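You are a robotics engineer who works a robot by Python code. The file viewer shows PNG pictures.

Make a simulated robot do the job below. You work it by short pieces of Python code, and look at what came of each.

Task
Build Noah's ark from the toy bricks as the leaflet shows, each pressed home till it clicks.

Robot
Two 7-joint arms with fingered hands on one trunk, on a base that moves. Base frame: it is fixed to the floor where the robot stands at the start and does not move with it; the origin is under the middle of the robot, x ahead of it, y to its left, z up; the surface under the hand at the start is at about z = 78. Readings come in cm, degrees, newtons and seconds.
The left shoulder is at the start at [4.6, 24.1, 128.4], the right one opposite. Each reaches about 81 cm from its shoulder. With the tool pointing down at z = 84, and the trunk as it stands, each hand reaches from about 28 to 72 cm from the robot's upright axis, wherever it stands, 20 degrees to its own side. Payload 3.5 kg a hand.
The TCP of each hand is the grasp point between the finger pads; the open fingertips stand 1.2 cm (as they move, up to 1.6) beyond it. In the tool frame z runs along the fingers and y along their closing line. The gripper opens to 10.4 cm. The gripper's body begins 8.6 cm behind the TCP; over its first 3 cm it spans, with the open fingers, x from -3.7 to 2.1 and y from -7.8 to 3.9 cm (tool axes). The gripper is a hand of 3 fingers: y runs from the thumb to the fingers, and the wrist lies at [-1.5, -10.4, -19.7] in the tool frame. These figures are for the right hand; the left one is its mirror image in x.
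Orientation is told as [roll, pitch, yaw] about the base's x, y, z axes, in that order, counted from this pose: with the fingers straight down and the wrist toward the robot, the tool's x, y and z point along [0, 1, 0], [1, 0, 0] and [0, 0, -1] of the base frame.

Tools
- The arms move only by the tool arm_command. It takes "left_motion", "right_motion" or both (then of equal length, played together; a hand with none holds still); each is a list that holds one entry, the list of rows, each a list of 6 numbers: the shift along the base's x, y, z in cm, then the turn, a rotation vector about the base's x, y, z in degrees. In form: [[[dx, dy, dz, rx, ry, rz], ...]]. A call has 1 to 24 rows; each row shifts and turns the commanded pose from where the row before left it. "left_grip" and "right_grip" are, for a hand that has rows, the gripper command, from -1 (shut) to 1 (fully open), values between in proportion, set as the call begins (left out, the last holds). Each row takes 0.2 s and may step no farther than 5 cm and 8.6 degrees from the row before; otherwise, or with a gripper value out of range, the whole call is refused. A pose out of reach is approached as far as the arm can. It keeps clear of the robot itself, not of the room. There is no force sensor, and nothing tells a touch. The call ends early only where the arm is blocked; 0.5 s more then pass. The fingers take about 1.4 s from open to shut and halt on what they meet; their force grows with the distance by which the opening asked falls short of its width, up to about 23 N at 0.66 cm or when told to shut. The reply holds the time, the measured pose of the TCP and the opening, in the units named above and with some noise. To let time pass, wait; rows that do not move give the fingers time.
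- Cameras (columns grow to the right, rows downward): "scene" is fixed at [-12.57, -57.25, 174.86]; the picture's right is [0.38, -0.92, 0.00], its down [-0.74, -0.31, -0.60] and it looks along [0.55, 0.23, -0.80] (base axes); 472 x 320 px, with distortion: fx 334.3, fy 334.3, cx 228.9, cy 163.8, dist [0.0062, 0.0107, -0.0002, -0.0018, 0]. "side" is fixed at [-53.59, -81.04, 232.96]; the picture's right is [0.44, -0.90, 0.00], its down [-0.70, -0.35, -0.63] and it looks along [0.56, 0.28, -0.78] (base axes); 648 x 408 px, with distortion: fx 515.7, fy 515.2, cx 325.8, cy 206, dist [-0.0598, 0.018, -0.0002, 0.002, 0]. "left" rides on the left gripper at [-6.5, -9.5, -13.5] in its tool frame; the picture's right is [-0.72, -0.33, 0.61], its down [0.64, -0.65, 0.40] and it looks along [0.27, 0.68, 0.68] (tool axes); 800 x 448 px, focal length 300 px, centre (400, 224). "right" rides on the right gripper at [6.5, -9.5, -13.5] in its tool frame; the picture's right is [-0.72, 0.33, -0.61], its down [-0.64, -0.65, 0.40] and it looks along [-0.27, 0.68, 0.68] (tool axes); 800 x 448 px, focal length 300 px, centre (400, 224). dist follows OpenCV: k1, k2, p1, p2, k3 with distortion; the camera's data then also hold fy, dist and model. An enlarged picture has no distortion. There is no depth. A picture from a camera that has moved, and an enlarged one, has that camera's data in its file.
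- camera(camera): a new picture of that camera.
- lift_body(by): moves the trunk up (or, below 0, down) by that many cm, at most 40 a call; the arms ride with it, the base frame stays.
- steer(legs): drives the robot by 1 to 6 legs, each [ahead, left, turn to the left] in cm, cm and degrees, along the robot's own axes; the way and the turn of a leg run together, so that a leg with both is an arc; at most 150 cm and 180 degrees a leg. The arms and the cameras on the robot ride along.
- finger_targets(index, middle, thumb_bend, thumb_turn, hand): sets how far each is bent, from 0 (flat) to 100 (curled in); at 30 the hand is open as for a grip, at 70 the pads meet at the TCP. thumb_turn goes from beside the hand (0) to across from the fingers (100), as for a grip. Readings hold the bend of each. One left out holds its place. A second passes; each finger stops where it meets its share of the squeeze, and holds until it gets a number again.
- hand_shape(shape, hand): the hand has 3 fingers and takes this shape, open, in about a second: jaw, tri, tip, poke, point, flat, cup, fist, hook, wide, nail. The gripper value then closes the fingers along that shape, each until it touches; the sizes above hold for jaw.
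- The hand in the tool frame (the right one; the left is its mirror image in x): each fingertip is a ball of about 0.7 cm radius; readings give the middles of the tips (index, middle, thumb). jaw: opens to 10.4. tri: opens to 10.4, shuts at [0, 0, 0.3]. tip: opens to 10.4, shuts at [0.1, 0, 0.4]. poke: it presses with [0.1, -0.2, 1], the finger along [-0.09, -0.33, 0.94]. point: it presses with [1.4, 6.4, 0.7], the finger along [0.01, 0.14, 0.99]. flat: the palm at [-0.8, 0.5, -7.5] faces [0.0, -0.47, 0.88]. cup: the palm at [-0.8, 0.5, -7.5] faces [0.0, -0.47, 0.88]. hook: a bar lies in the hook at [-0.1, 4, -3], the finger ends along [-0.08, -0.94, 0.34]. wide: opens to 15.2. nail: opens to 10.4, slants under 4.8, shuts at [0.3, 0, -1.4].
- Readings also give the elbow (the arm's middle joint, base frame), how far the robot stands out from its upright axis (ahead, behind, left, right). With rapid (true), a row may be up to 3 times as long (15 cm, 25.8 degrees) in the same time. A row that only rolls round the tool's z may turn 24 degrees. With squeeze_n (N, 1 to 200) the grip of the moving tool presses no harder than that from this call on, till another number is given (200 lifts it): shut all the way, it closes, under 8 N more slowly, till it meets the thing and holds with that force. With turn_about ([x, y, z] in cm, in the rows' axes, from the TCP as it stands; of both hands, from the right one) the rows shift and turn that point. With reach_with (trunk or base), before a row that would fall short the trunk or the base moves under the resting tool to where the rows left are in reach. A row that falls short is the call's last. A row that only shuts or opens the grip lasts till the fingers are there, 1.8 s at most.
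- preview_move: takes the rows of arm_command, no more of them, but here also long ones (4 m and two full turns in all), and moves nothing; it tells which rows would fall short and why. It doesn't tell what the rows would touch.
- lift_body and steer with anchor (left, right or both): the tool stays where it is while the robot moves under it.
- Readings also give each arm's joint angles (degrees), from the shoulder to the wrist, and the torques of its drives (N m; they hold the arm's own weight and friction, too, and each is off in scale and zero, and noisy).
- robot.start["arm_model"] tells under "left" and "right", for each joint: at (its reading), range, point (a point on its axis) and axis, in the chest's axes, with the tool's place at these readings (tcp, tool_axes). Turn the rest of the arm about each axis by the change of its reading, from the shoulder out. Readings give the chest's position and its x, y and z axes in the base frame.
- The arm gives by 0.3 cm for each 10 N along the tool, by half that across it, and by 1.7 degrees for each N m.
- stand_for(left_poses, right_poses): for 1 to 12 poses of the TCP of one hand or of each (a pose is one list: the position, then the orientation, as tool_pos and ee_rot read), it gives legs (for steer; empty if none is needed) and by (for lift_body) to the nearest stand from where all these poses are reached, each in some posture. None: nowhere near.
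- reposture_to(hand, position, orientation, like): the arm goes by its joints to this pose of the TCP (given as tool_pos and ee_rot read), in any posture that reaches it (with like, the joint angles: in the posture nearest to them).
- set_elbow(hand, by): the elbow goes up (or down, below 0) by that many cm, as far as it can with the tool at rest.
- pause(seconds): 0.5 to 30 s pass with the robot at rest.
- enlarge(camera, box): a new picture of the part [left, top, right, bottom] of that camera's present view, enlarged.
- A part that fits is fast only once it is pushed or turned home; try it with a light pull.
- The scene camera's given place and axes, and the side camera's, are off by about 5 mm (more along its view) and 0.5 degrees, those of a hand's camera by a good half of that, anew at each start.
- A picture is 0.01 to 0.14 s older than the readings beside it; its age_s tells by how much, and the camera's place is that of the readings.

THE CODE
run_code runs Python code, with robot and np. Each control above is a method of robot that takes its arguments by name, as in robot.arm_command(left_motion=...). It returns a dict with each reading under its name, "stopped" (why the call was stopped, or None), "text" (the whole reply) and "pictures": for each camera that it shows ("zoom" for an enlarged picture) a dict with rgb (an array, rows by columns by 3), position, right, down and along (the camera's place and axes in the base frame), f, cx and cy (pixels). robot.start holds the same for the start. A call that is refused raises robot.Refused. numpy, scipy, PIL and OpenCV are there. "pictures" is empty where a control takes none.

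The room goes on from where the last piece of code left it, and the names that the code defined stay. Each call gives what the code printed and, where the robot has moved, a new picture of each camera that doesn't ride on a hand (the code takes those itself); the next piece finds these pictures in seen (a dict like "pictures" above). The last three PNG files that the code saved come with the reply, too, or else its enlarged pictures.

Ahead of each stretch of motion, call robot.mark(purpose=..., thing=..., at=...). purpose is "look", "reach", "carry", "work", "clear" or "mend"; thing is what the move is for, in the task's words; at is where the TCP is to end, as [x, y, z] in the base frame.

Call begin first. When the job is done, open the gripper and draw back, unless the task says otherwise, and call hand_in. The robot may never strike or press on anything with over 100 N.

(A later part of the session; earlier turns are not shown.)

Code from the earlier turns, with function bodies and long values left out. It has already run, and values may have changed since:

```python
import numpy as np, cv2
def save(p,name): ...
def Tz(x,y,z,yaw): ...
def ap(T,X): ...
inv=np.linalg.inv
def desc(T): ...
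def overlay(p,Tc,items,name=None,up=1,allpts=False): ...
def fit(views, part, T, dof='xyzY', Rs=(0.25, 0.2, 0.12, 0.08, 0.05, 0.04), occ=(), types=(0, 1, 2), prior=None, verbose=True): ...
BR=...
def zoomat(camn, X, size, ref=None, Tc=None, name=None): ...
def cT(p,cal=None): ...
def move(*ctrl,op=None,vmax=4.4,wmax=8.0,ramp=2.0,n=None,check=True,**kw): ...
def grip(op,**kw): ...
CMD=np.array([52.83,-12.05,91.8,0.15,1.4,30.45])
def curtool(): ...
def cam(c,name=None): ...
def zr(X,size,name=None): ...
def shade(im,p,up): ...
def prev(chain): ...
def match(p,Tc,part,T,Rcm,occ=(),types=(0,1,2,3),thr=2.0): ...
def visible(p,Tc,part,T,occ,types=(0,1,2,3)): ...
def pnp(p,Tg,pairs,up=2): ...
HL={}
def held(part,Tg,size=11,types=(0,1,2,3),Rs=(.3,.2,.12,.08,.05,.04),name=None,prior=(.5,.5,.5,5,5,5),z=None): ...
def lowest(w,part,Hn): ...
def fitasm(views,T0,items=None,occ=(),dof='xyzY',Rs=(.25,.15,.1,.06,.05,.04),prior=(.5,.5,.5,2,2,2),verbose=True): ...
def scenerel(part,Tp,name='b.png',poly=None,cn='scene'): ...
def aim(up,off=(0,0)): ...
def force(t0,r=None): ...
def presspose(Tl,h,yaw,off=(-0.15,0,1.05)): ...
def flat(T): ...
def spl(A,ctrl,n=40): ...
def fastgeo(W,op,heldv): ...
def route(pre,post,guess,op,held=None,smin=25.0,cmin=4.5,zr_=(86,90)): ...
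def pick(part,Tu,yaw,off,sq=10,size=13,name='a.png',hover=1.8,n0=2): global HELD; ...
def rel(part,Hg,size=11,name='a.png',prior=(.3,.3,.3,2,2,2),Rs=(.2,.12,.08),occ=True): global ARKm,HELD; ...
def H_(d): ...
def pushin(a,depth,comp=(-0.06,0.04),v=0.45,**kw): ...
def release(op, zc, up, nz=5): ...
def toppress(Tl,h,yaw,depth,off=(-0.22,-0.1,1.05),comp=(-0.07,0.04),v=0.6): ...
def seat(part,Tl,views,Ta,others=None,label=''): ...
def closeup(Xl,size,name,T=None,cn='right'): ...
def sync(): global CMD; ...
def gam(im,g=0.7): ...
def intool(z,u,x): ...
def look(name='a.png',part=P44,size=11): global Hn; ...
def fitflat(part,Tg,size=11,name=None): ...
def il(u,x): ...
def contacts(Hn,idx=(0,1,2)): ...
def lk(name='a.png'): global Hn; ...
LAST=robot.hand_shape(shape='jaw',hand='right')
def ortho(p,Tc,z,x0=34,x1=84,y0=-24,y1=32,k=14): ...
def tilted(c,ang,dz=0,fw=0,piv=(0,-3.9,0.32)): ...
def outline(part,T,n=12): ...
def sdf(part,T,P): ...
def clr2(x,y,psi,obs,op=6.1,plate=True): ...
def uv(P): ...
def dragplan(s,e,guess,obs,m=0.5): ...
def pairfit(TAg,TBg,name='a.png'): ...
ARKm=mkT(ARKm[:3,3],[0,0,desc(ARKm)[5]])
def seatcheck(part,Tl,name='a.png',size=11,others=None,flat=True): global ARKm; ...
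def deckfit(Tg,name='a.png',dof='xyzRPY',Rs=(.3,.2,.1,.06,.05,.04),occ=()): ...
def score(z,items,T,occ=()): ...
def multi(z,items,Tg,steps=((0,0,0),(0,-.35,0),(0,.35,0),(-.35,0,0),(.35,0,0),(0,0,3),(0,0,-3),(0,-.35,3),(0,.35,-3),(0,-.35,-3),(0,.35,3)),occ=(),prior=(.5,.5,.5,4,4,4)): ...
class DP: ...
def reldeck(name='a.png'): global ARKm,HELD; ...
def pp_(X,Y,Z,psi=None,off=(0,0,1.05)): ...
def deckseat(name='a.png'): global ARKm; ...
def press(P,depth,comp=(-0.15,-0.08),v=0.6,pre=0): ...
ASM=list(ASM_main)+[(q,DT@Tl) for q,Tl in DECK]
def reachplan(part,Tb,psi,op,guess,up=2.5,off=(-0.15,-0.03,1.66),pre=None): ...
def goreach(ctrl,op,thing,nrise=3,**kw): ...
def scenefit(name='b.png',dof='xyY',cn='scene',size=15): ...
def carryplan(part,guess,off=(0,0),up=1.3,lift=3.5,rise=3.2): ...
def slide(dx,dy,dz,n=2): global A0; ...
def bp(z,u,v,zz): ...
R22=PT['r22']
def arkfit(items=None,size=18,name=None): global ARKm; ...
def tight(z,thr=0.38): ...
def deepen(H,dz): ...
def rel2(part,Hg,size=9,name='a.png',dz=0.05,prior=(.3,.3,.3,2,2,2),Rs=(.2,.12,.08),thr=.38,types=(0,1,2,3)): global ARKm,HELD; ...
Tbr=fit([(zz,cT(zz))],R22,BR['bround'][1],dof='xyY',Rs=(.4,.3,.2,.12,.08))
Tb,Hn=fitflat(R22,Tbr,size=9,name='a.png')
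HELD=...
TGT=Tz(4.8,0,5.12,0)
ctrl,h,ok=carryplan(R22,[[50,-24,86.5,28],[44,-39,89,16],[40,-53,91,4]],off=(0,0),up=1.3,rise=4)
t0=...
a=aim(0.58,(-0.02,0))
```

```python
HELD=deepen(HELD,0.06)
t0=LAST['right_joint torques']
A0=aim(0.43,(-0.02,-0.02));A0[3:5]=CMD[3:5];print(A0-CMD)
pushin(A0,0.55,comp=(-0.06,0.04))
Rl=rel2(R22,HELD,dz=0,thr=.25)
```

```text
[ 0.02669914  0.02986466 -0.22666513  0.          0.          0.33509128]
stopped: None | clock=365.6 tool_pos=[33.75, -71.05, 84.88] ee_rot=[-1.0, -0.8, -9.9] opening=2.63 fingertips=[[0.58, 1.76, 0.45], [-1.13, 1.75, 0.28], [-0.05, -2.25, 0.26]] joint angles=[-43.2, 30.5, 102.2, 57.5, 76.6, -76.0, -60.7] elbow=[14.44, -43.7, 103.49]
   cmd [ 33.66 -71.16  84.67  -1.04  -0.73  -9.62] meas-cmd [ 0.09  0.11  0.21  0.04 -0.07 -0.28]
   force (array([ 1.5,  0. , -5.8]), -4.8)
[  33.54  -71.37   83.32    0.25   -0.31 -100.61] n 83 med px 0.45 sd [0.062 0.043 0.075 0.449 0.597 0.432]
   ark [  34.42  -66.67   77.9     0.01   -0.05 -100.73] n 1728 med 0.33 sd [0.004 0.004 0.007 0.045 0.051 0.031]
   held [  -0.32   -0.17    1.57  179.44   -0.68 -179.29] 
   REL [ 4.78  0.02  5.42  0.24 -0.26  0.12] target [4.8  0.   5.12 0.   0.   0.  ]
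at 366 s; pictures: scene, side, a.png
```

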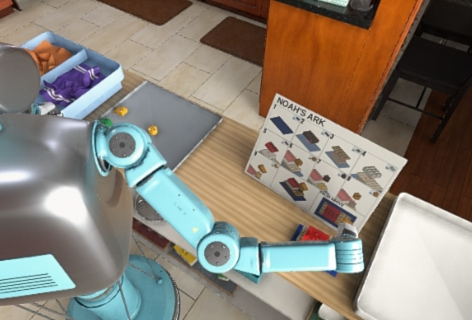

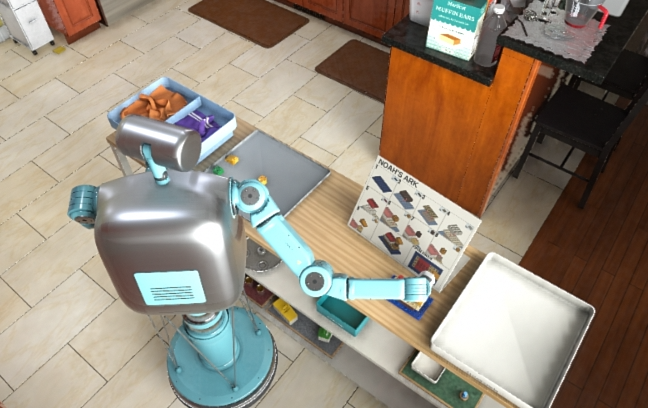

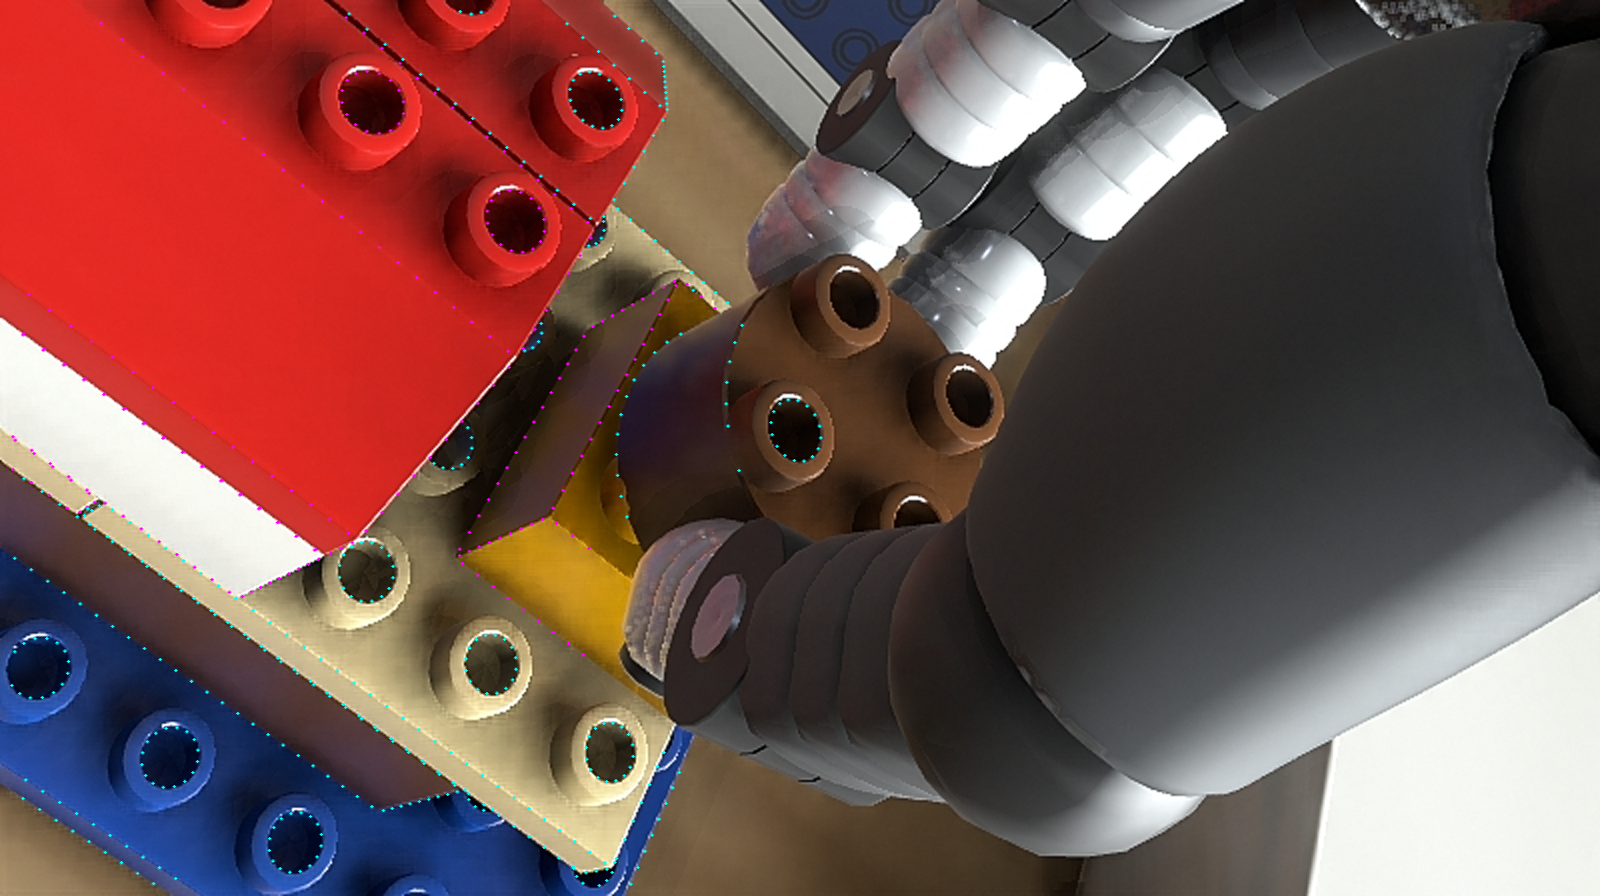

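```python
ARK=Tz(34.39,-66.74,77.98,-100.5)
P=pp_(4.76,-0.12,7.01,psi=-9.9,off=(-0.2,0.05,1.05));print(P)
robot.mark(purpose='work',thing='brown round brick',at=[round(v,1) for v in P[:3]])
release(4.2,84.92,[P+[0,0,1.05,0,0,0]],nz=2)
t0=LAST['right_joint torques']
grip(0,squeeze_n=200)
print(np.round(ap(inv(ARK)@curtool(),LAST['right_fingertips']),2))
if LAST['right_opening']<0.3:
    press(P,1.35,comp=(-0.06,-0.07))
    cam('right');closeup([4.3,-.5,5.6],5,'b.png',T=ARK)
```

```text
[ 33.38969866 -71.19280678  86.445        0.           0.          -9.9       ]
stopped: None | clock=366.1 tool_pos=[33.75, -71.05, 84.93] ee_rot=[-0.9, -0.7, -9.9] opening=2.64 fingertips=[[0.58, 1.76, 0.45], [-1.13, 1.75, 0.28], [-0.05, -2.25, 0.26]] joint angles=[-43.3, 30.5, 102.3, 57.7, 76.6, -76.1, -60.5] elbow=[14.28, -43.68, 103.33]
   cmd [ 33.69 -71.18  84.92  -1.04  -0.73  -9.62] meas-cmd [ 0.06  0.13  0.01  0.14  0.03 -0.28]
stopped: None | clock=368.4 tool_pos=[33.37, -71.27, 87.44] ee_rot=[0.1, 0.1, -10.0] opening=4.26 fingertips=[[0.6, 2.76, 0.39], [-1.09, 2.82, 0.34], [-0.02, -2.92, 0.29]] joint angles=[-46.3, 31.4, 104.1, 58.6, 77.7, -79.1, -57.8] elbow=[14.02, -44.57, 104.76]
   cmd [ 33.39 -71.19  87.5    0.     0.    -9.9 ] meas-cmd [-0.02 -0.08 -0.06  0.1   0.1  -0.1 ]
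stopped: None | clock=370.8 tool_pos=[33.37, -71.28, 87.42] ee_rot=[0.1, 0.1, -10.0] opening=0.0 fingertips=[[0.62, 0.37, 0.39], [-1.02, 0.15, 0.48], [-0.07, -0.64, 0.26]] joint angles=[-46.3, 31.4, 104.1, 58.6, 77.7, -79.1, -57.8] elbow=[14.02, -44.57, 104.76]
   cmd [ 33.39 -71.19  87.5    0.     0.    -9.9 ] meas-cmd [-0.02 -0.09 -0.08  0.1   0.1  -0.1 ]
[[ 4.03  0.19  9.05]
 [ 5.67 -0.02  8.96]
 [ 4.72 -0.82  9.18]]
stopped: None | clock=372.4 tool_pos=[33.3, -71.06, 86.39] ee_rot=[-0.3, -0.2, -9.8] opening=0.0 fingertips=[[0.54, 0.32, 0.45], [-1.07, 0.09, 0.31], [-0.02, -0.26, 0.1]] joint angles=[-45.2, 31.3, 103.2, 57.1, 77.5, -77.8, -59.7] elbow=[14.46, -44.28, 104.42]
   cmd [ 33.31 -71.1   85.1    0.     0.    -9.9 ] meas-cmd [-0.01  0.04  1.29 -0.3  -0.2   0.1 ]
   force (array([  3.9,   0.3, -24.8]), -22.2)
at 372 s; pictures: scene, side, b.png
```

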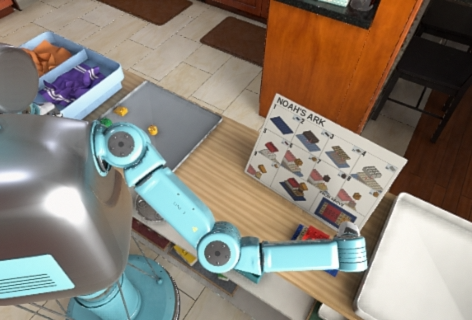

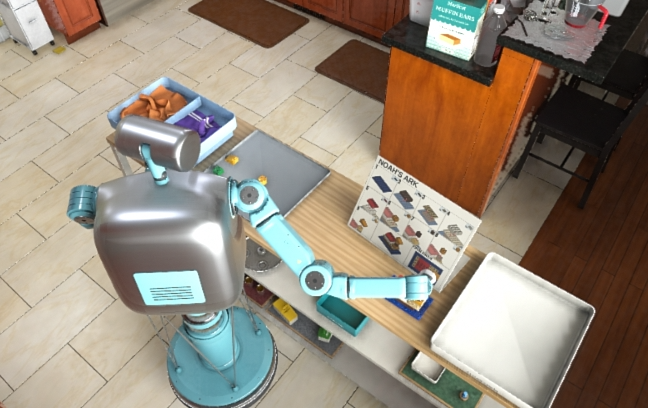

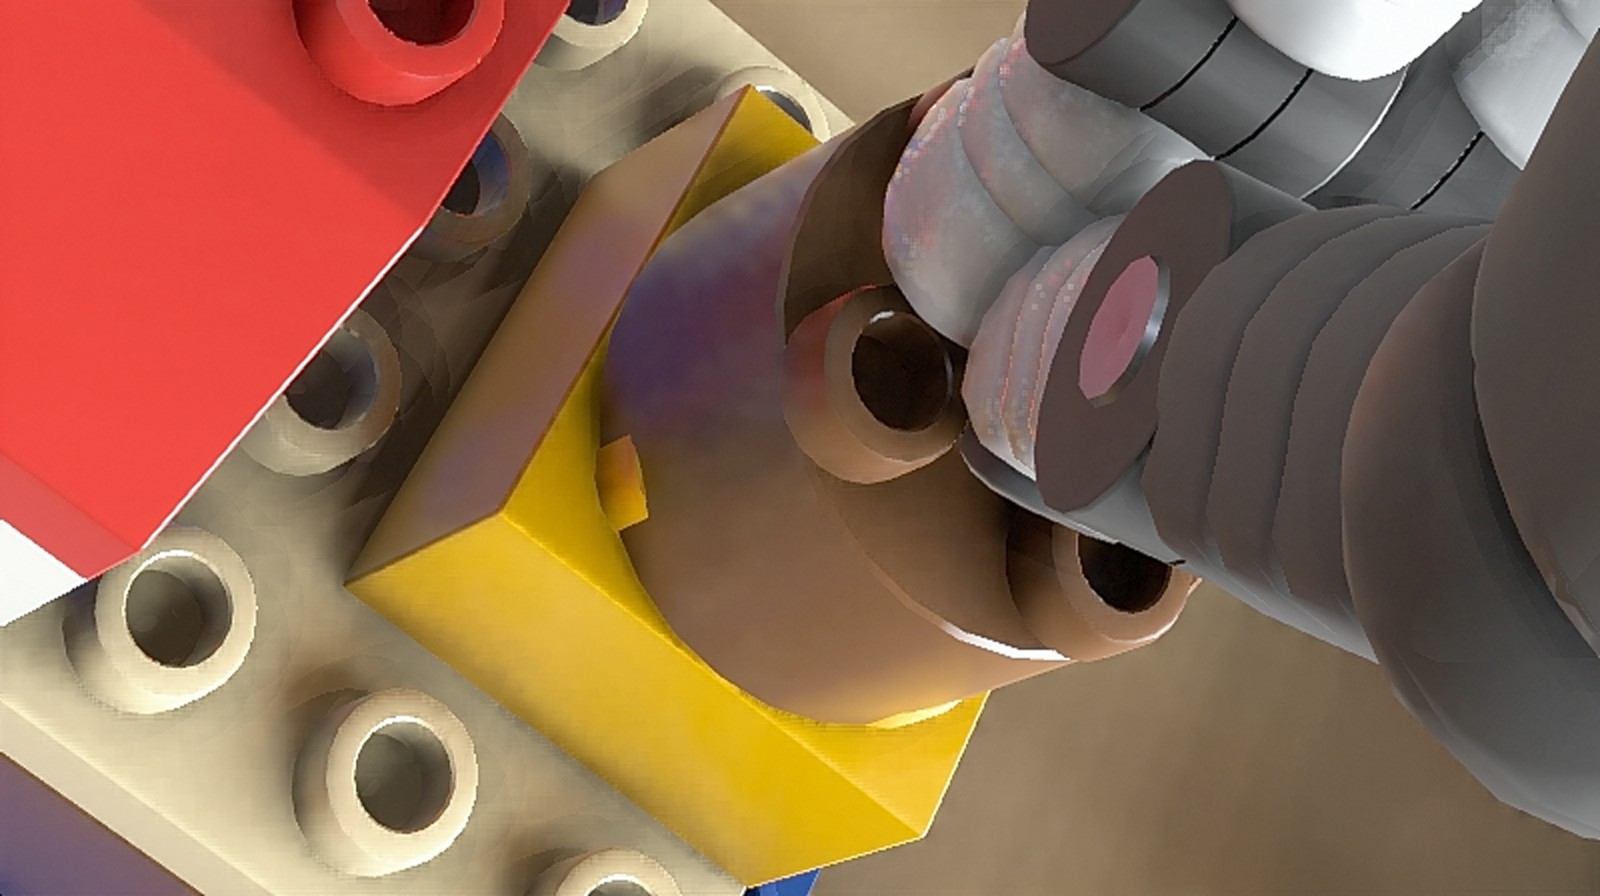

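```python
g=seatcheck(R22,TGT,'b.png',size=9)
ASM.append((R22,TGT.copy()));ARK=Tz(*desc(ARKm)[:2],77.98,desc(ARKm)[5])
zz=zoomat('scene',[56.9,3.1,79],16,Tc=cT(cam('scene')))
Tyr=fit([(zz,cT(zz))],R22,BR['yround'][1],dof='xyY',Rs=(.4,.3,.2,.12,.08));save(overlay(zz,cT(zz),[(R22,Tyr)],None,3),'a.png')
BR['yround'][1]=Tyr;yb=desc(Tyr)[5]
ctrl,g,ok=reachplan(R22,Tyr,yb+90,4.9,[[40,-53,90.5,0],[48,-34,88.5,8],[55,-15,86.5,5]],up=2.6,off=(-0.2,-0.05,1.65))
print(g)
```

```text
ark [  34.39  -66.67   77.9    -0.03   -0.01 -100.72] n 1843 med 0.33 sd [0.004 0.004 0.008 0.047 0.05  0.03 ]
   seat  [ 4.8   0.    5.08 -1.69  0.35 -0.  ] gap min/max [-0.071 -0.014]
   in tool [  -0.27    0.25    3.37  179.77   -0.29 -179.08]
[ 56.91   3.19  78.34   0.     0.   -91.77] n 122 med px 0.21 sd [0.016 0.015 0.968]
[[42.7, -48.7, 90.4, -4.2], [48.7, -34.6, 88.5, -0.9], [55.8, -21.6, 86.4, 0.9]]
rows 22 swd min/max 25.0 54.1 at [ 52.4 -27.2  87.4   0.    0.   -0.1] leaflet 4.6 at [ 50.7 -31.1  87.9   0.    0.   -0.5]
every row is in reach
[[33.3, -71.1, 85.1, -9.9], [33.3, -71.1, 86.2, -9.9], [33.7, -70.2, 89.0, -9.7], [35.3, -66.3, 89.6, -8.7], [37.0, -62.3, 89.8, -7.7], [38.7, -58.4, 89.9, -6.7], [40.3, -54.5, 90.0, -5.7], [42.0, -50.5, 90.0, -4.7], [43.6, -46.6, 89.8, -3.8], [45.3, -42.7, 89.5, -2.8], [47.1, -38.8, 89.0, -2.0], [48.8, -34.9, 88.5, -1.2], [50.7, -31.1, 87.9, -0.5], [52.4, -27.2, 87.4, -0.1], [53.9, -23.2, 86.9, 0.1], [54.9, -19.1, 86.5, 0.1], [55.6, -14.9, 86.1, -0.1], [56.1, -10.7, 85.8, -0.4], [56.5, -6.4, 85.4, -0.8], [56.7, -2.2, 84.9, -1.2], [56.9, 1.9, 83.8, -1.6], [57.0, 3.4, 81.1, -1.8], [57.0, 3.4, 80.0, -1.8]]
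[56.96498757  3.39157437 80.03        0.          0.         -1.77      ]
at 372 s; pictures: scene, side, b.png, a.png
```

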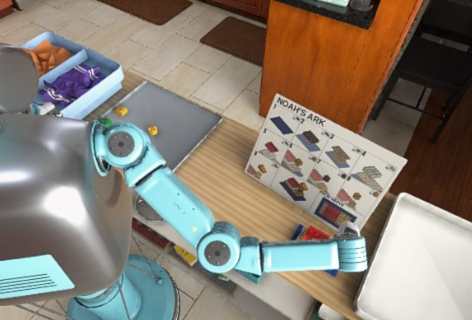

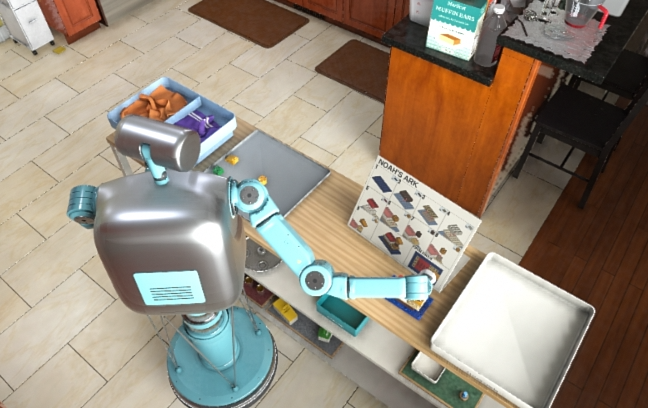

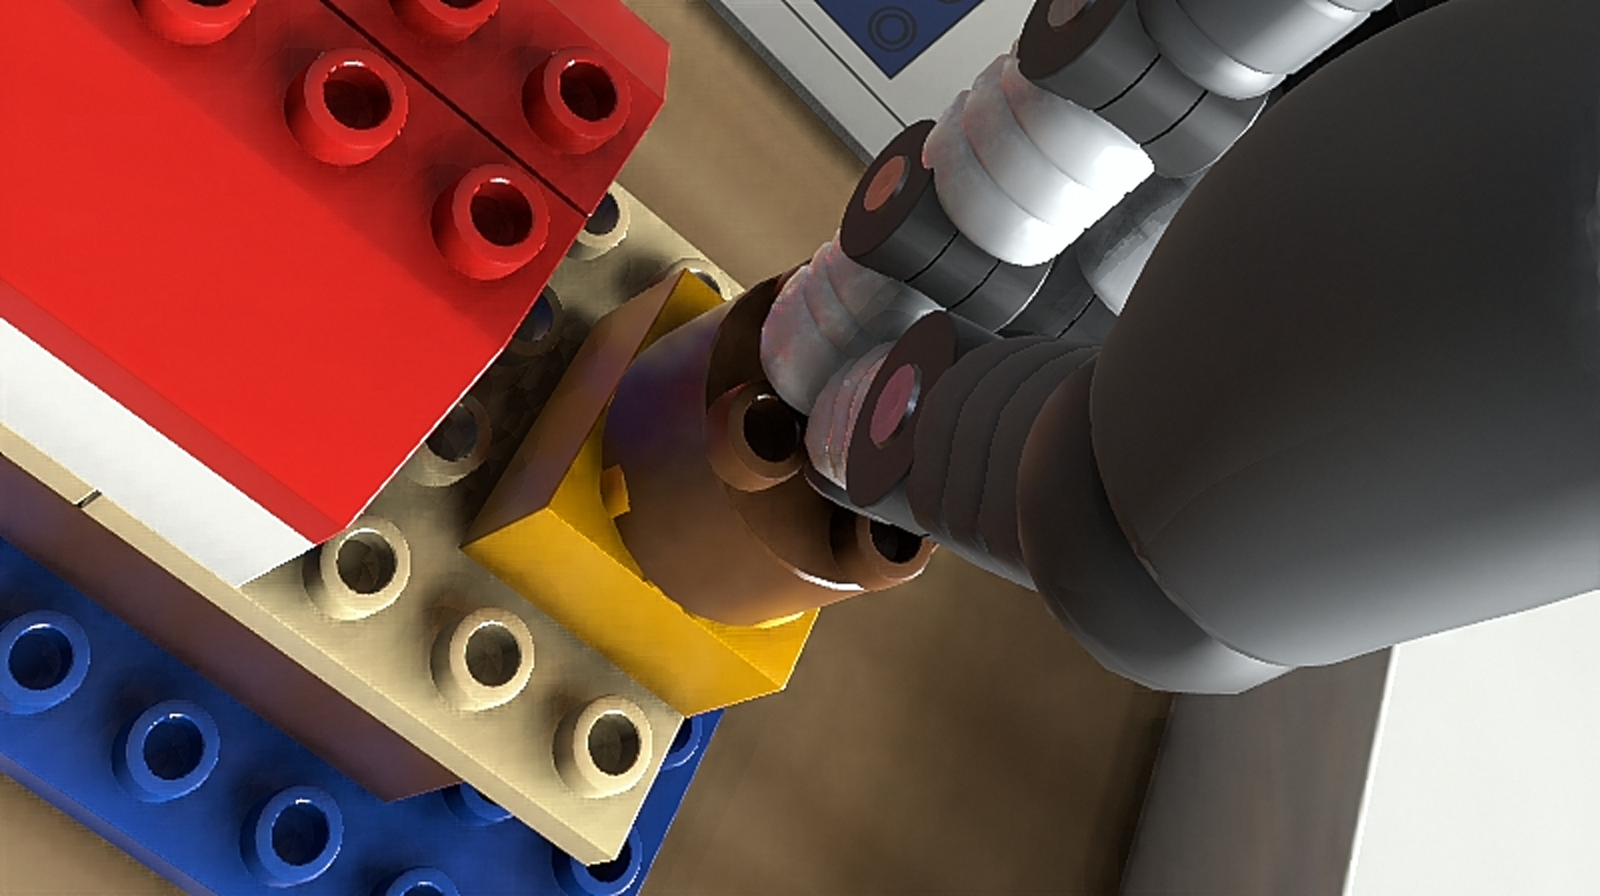

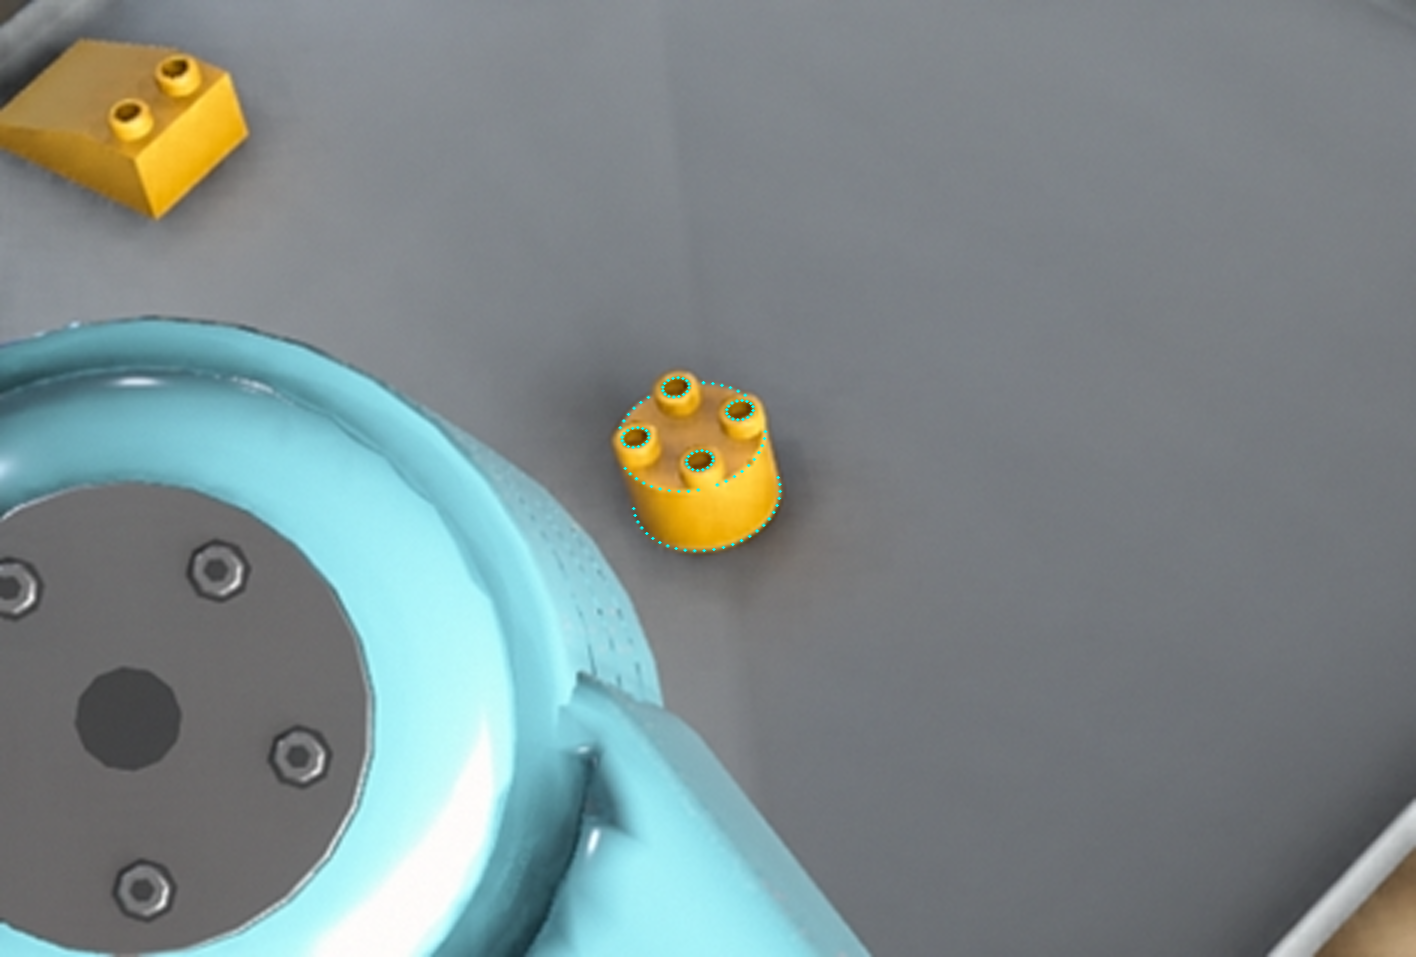

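```python
ctrl=ctrl[:-3]+[np.array(c)+[0,-0.08,0,0,0,0] for c in ctrl[-3:]]
goreach(ctrl,4.9,'yellow round brick',nrise=3)
Tb,Hn=fitflat(R22,Tyr,size=9,name='a.png')
if abs(Hn[0,3]+0.2)<0.25 and abs(Hn[1,3]+0.05)<0.3:
    grip(0,squeeze_n=7)
    cam('right');z=zr(ap(Tb,[0,0,1]),9);zt=tight(z);HL['z']=z
    T=fit([(zt,cT(z))],R22,Tb,dof='xyzY',types=(0,),prior=(.5,.5,.1,5,5,5),Rs=(.3,.2,.12,.08))
    T=fit([(zt,cT(z))],R22,T,dof='xyzRPY',types=(0,1,2,3),prior=(.5,.5,.5,5,5,5),Rs=(.08,.05,.04));HELD=inv(curtool())@T;print(desc(HELD))
    save(shade(overlay(zt,cT(z),[(R22,T)],None,2),zt,2),'b.png')
```

```text
stopped: None | clock=373.3 tool_pos=[33.24, -71.03, 89.01] ee_rot=[0.1, 0.1, -10.0] opening=0.0 fingertips=[[0.54, 0.32, 0.45], [-1.07, 0.09, 0.31], [-0.02, -0.26, 0.1]] joint angles=[-47.7, 31.0, 105.1, 60.6, 78.3, -80.3, -56.0] elbow=[13.73, -44.48, 105.14]
   cmd [ 33.31 -71.1   88.99   0.     0.    -9.9 ] meas-cmd [-0.07  0.07  0.02  0.1   0.1  -0.1 ]
stopped: None | clock=378.2 tool_pos=[56.84, 3.33, 80.07] ee_rot=[-0.1, 0.0, -1.8] opening=4.73 fingertips=[[0.66, 3.2, 0.37], [-1.09, 3.13, 0.38], [0.0, -3.18, 0.36]] joint angles=[18.5, 13.0, -22.0, 113.3, -14.1, -95.6, 51.4] elbow=[32.15, -19.57, 89.31]
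   cmd [56.96  3.31 80.03  0.    0.   -1.77] meas-cmd [-0.12  0.02  0.04 -0.1   0.   -0.03]
[ 56.88   3.11  78.48   0.31  -0.09 -91.62] n 78 med px 0.24 sd [0.04  0.022 0.052 0.379 0.433 0.366]
   in tool [  -0.21    0.05    1.59 -179.69   -0.01  179.82]
stopped: None | clock=380.0 tool_pos=[56.82, 3.28, 80.07] ee_rot=[0.0, 0.0, -1.8] opening=2.64 fingertips=[[0.59, 2.08, 0.41], [-1.12, 2.0, 0.42], [-0.04, -1.98, 0.28]] joint angles=[18.4, 13.1, -21.9, 113.4, -14.1, -95.6, 51.3] elbow=[31.88, -19.74, 89.4]
   cmd [56.96  3.31 80.03  0.    0.   -1.77] meas-cmd [-0.14 -0.03  0.04  0.    0.   -0.03]
[ 56.98   3.05  78.4    0.31  -0.09 -91.79] n 55 med px 0.52 sd [0.092 0.069 0.126 0.663]
[ 56.81   3.13  78.54  -1.65   0.24 -91.97] n 86 med px 0.36 sd [0.051 0.025 0.058 0.495 0.581 0.386]
[  -0.15   -0.01    1.53  178.35   -0.24 -179.83]
at 380 s; pictures: scene, side, a.png, b.png
```

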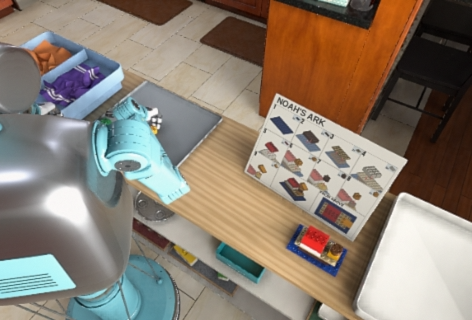

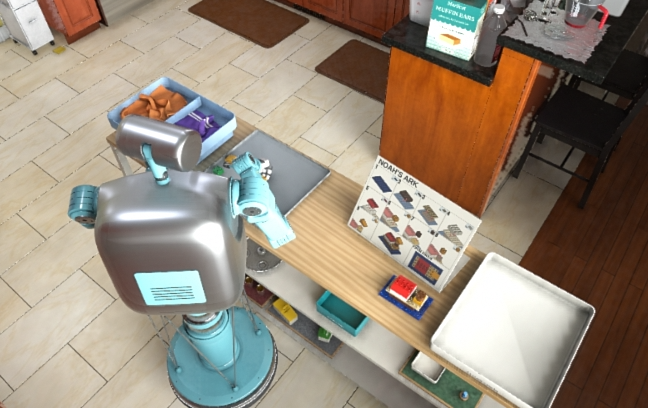

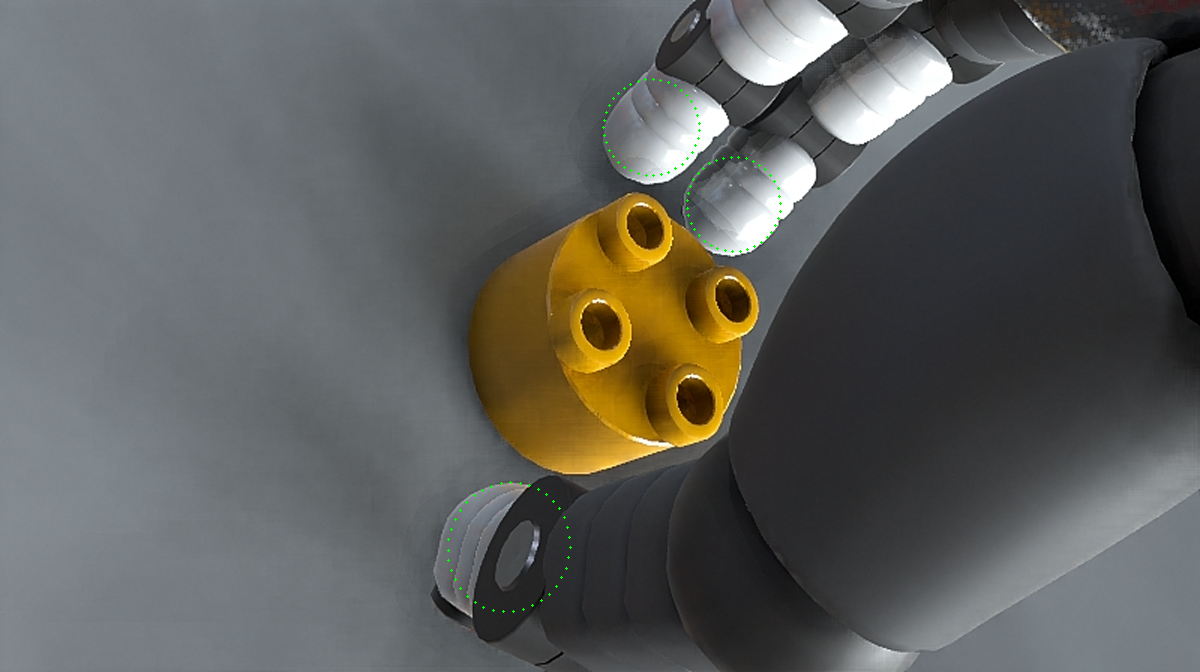

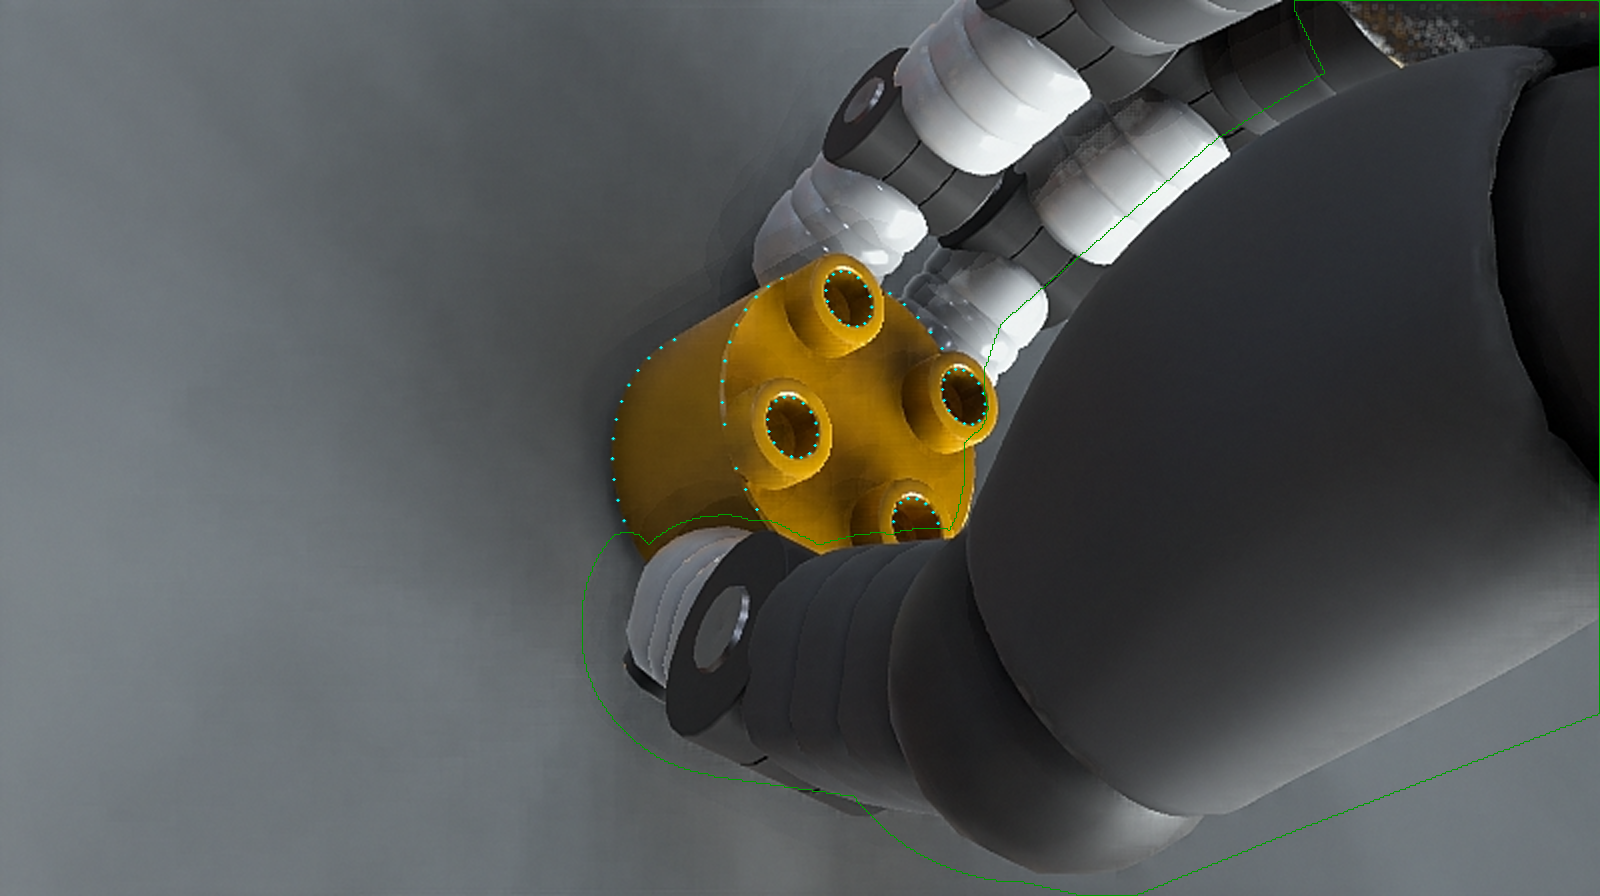

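```python
TGT=Tz(4.8,0,7.04,0);HELD=deepen(HELD,0.06)
Ts=scenefit('b.png')
ctrl,h,ok=carryplan(R22,[[56,-20,86.5,0],[48,-36,89.5,0],[41,-52,91.5,-4]],off=(0,0),up=1.3,rise=3.0)
print(h)
if ok and abs(h[5]+10)<5:
    robot.mark(purpose='carry',thing='yellow round brick',at=[round(v,1) for v in (h[:3]-[0,0,1.0])])
    move(*ctrl,ramp=2.5)
    t0=LAST['right_joint torques']
    Rl=rel2(R22,deepen(HELD,-.06),dz=0.06)
```

```text
ark [  34.33  -66.72   77.98    0.      0.   -100.66] n 1516 med 0.29 sd [0.003 0.003 0.036]
[[56.0, -22.5, 86.4, -1.6], [49.6, -35.8, 89.4, -3.7], [43.4, -49.2, 91.4, -6.1]]
rows 22 swd min/max 25.0 53.1 at [ 53.5 -26.8  87.6   0.    0.   -2.4] leaflet 4.8 at [ 50.3 -34.5  89.    0.    0.   -3.5]
every row is in reach
[[57.0, 3.3, -1.8, 78.4], [57.0, 3.3, -1.8, 79.5], [56.9, 2.3, -1.8, 82.3], [56.8, -1.8, -1.7, 83.4], [56.6, -6.0, -1.7, 83.8], [56.3, -10.2, -1.7, 84.1], [56.0, -14.4, -1.8, 84.5], [55.4, -18.6, -1.9, 84.9], [54.6, -22.7, -2.1, 85.4], [53.5, -26.8, -2.4, 85.9], [52.0, -30.7, -2.9, 86.6], [50.3, -34.5, -3.5, 87.4], [48.5, -38.3, -4.2, 88.1], [46.7, -42.1, -4.9, 88.6], [44.9, -45.9, -5.6, 89.1], [43.2, -49.7, -6.3, 89.4], [41.4, -53.6, -7.0, 89.6], [39.7, -57.5, -7.8, 89.7], [37.9, -61.3, -8.6, 89.7], [36.2, -65.2, -9.3, 89.6], [34.4, -69.0, -10.1, 89.2], [33.5, -71.2, -10.5, 87.4], [33.5, -71.2, -10.5, 86.3]]
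[ 33.4531817  -71.19187122  87.91184177  -0.24335529  -1.64664007 -10.54734733]
stopped: None | clock=384.8 tool_pos=[33.39, -70.98, 87.73] ee_rot=[0.1, -1.6, -10.5] opening=2.61 fingertips=[[0.64, 1.86, 0.14], [-1.11, 1.82, 0.35], [-0.12, -2.27, 0.35]] joint angles=[-51.3, 29.3, 98.6, 60.0, 86.8, -73.3, -56.9] elbow=[12.48, -44.55, 106.31]
   cmd [ 33.45 -71.19  87.91  -0.24  -1.65 -10.55] meas-cmd [-0.06  0.21 -0.18  0.34  0.05  0.05]
[ 33.33 -71.21  86.14   1.98   0.35 -98.85] n 85 med px 0.43 sd [0.053 0.03  0.062 0.599 0.616 0.477]
   ark [  34.29  -66.6    77.95   -0.03   -0.   -100.73] n 1874 med 0.34 sd [0.004 0.004 0.009 0.045 0.051 0.031]
   held [  -0.27   -0.02    1.64 -179.62   -0.29  178.36] 
   REL [ 4.74 -0.05  8.13  2.01  0.35  1.88] target [4.8  0.   7.04 0.   0.   0.  ]
at 385 s; pictures: scene, side, b.png, a.png
```

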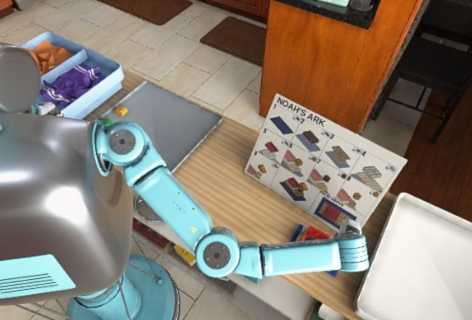

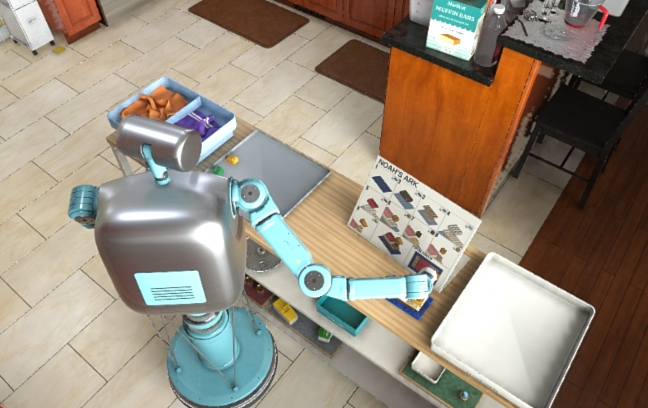

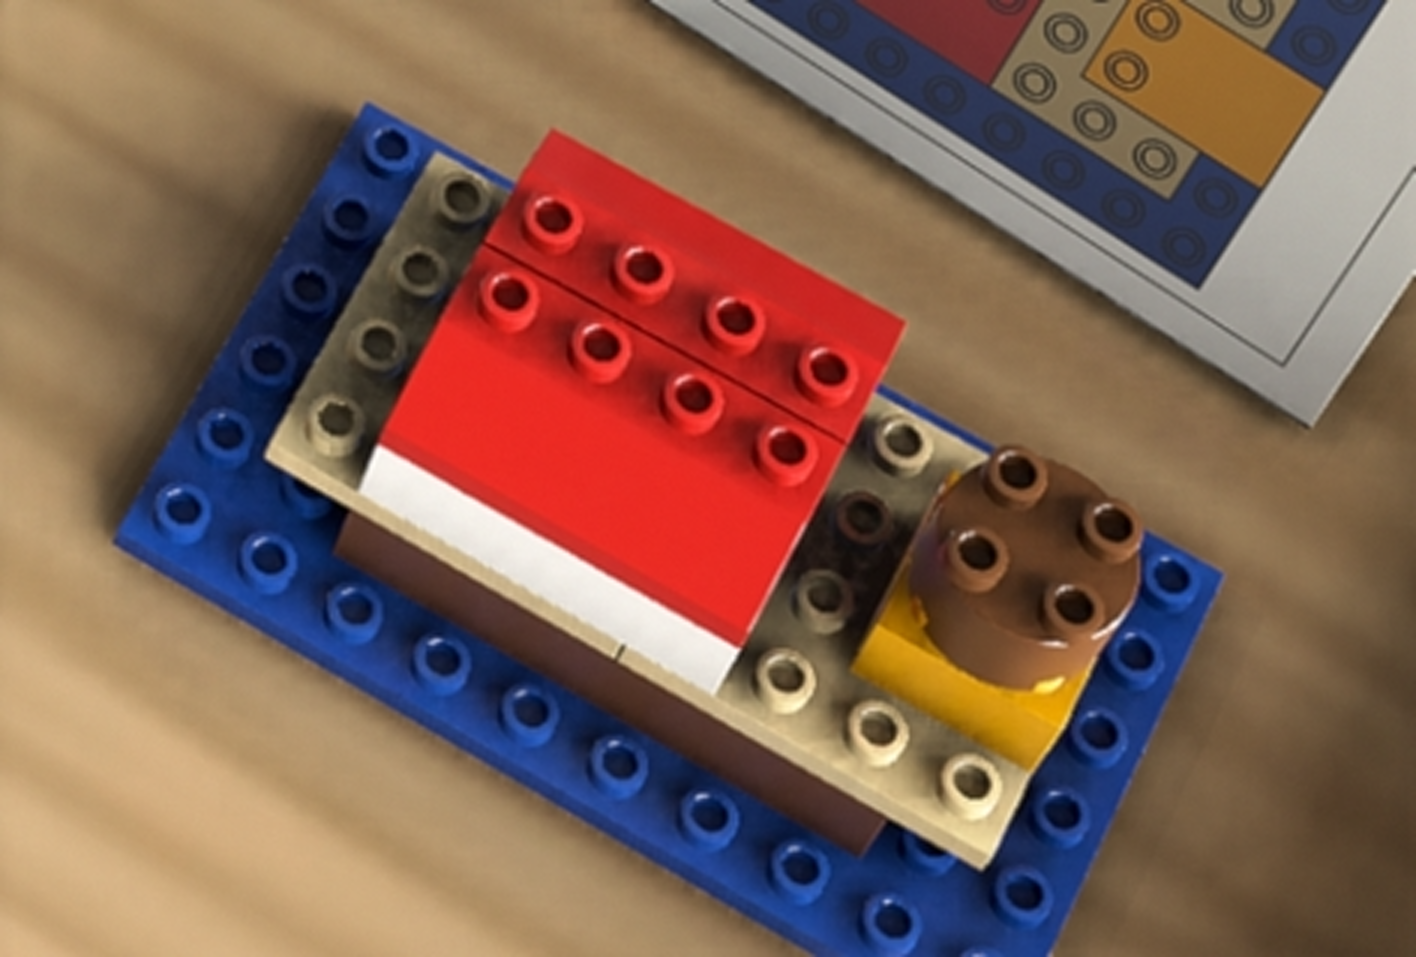

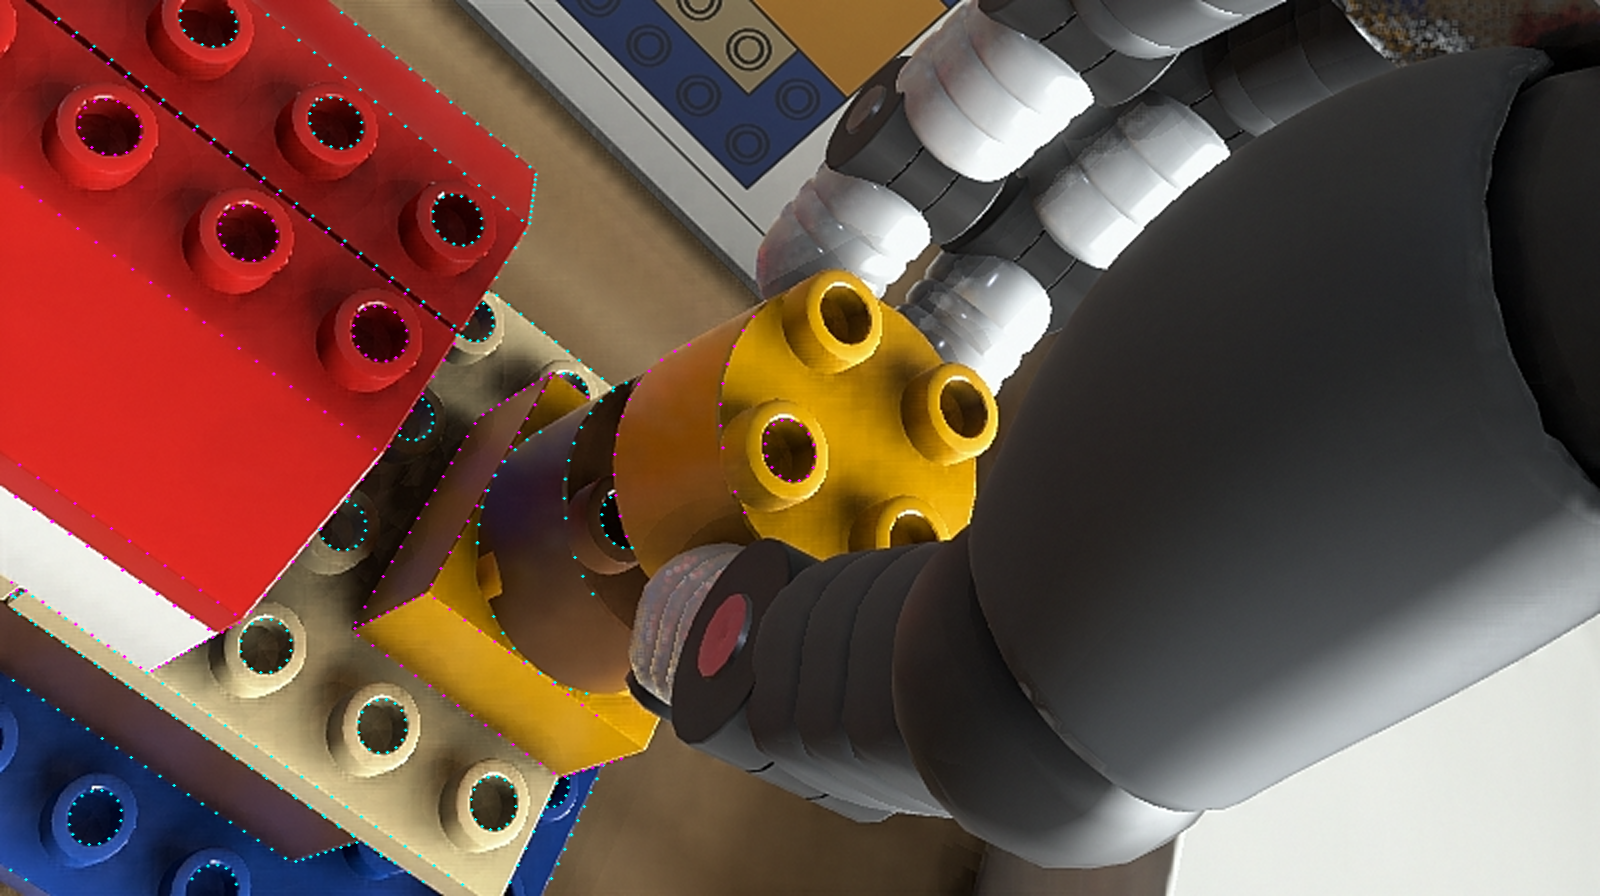

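```python
a=aim(0.58,(-0.02,0));print(a-CMD)
move(a,n=3,ramp=1,check=False)
Rl=rel2(R22,deepen(HELD,-.06),dz=0.06);print(force(t0))
```

```text
[ 0.10655087 -0.05367204 -0.51560793 -0.40581226  1.99601516 -1.87132341]
stopped: None | clock=385.8 tool_pos=[33.53, -71.17, 87.27] ee_rot=[-0.2, 0.3, -12.3] opening=2.64 fingertips=[[0.64, 1.86, 0.14], [-1.11, 1.82, 0.35], [0.04, -2.26, 0.3]] joint angles=[-51.4, 29.3, 97.1, 61.2, 84.7, -72.1, -53.4] elbow=[12.48, -44.55, 106.31]
   cmd [ 33.56 -71.25  87.4   -0.65   0.35 -12.42] meas-cmd [-0.03  0.08 -0.13  0.45 -0.05  0.12]
[  33.41  -71.38   85.69    0.24    0.21 -100.62] n 86 med px 0.33 sd [0.047 0.031 0.06  0.435 0.557 0.416]
   ark [  34.35  -66.73   78.01   -0.01    0.06 -100.55] n 1871 med 0.34 sd [0.004 0.004 0.008 0.044 0.044 0.031]
   held [  -0.26   -0.02    1.64 -179.45   -0.4   178.32] 
   REL [ 4.77 -0.03  7.63  0.25  0.15 -0.07] target [4.8  0.   7.04 0.   0.   0.  ]
(array([-0.5, -0.3,  1.6]), 1.3)
at 386 s; pictures: scene, side, a.png
```

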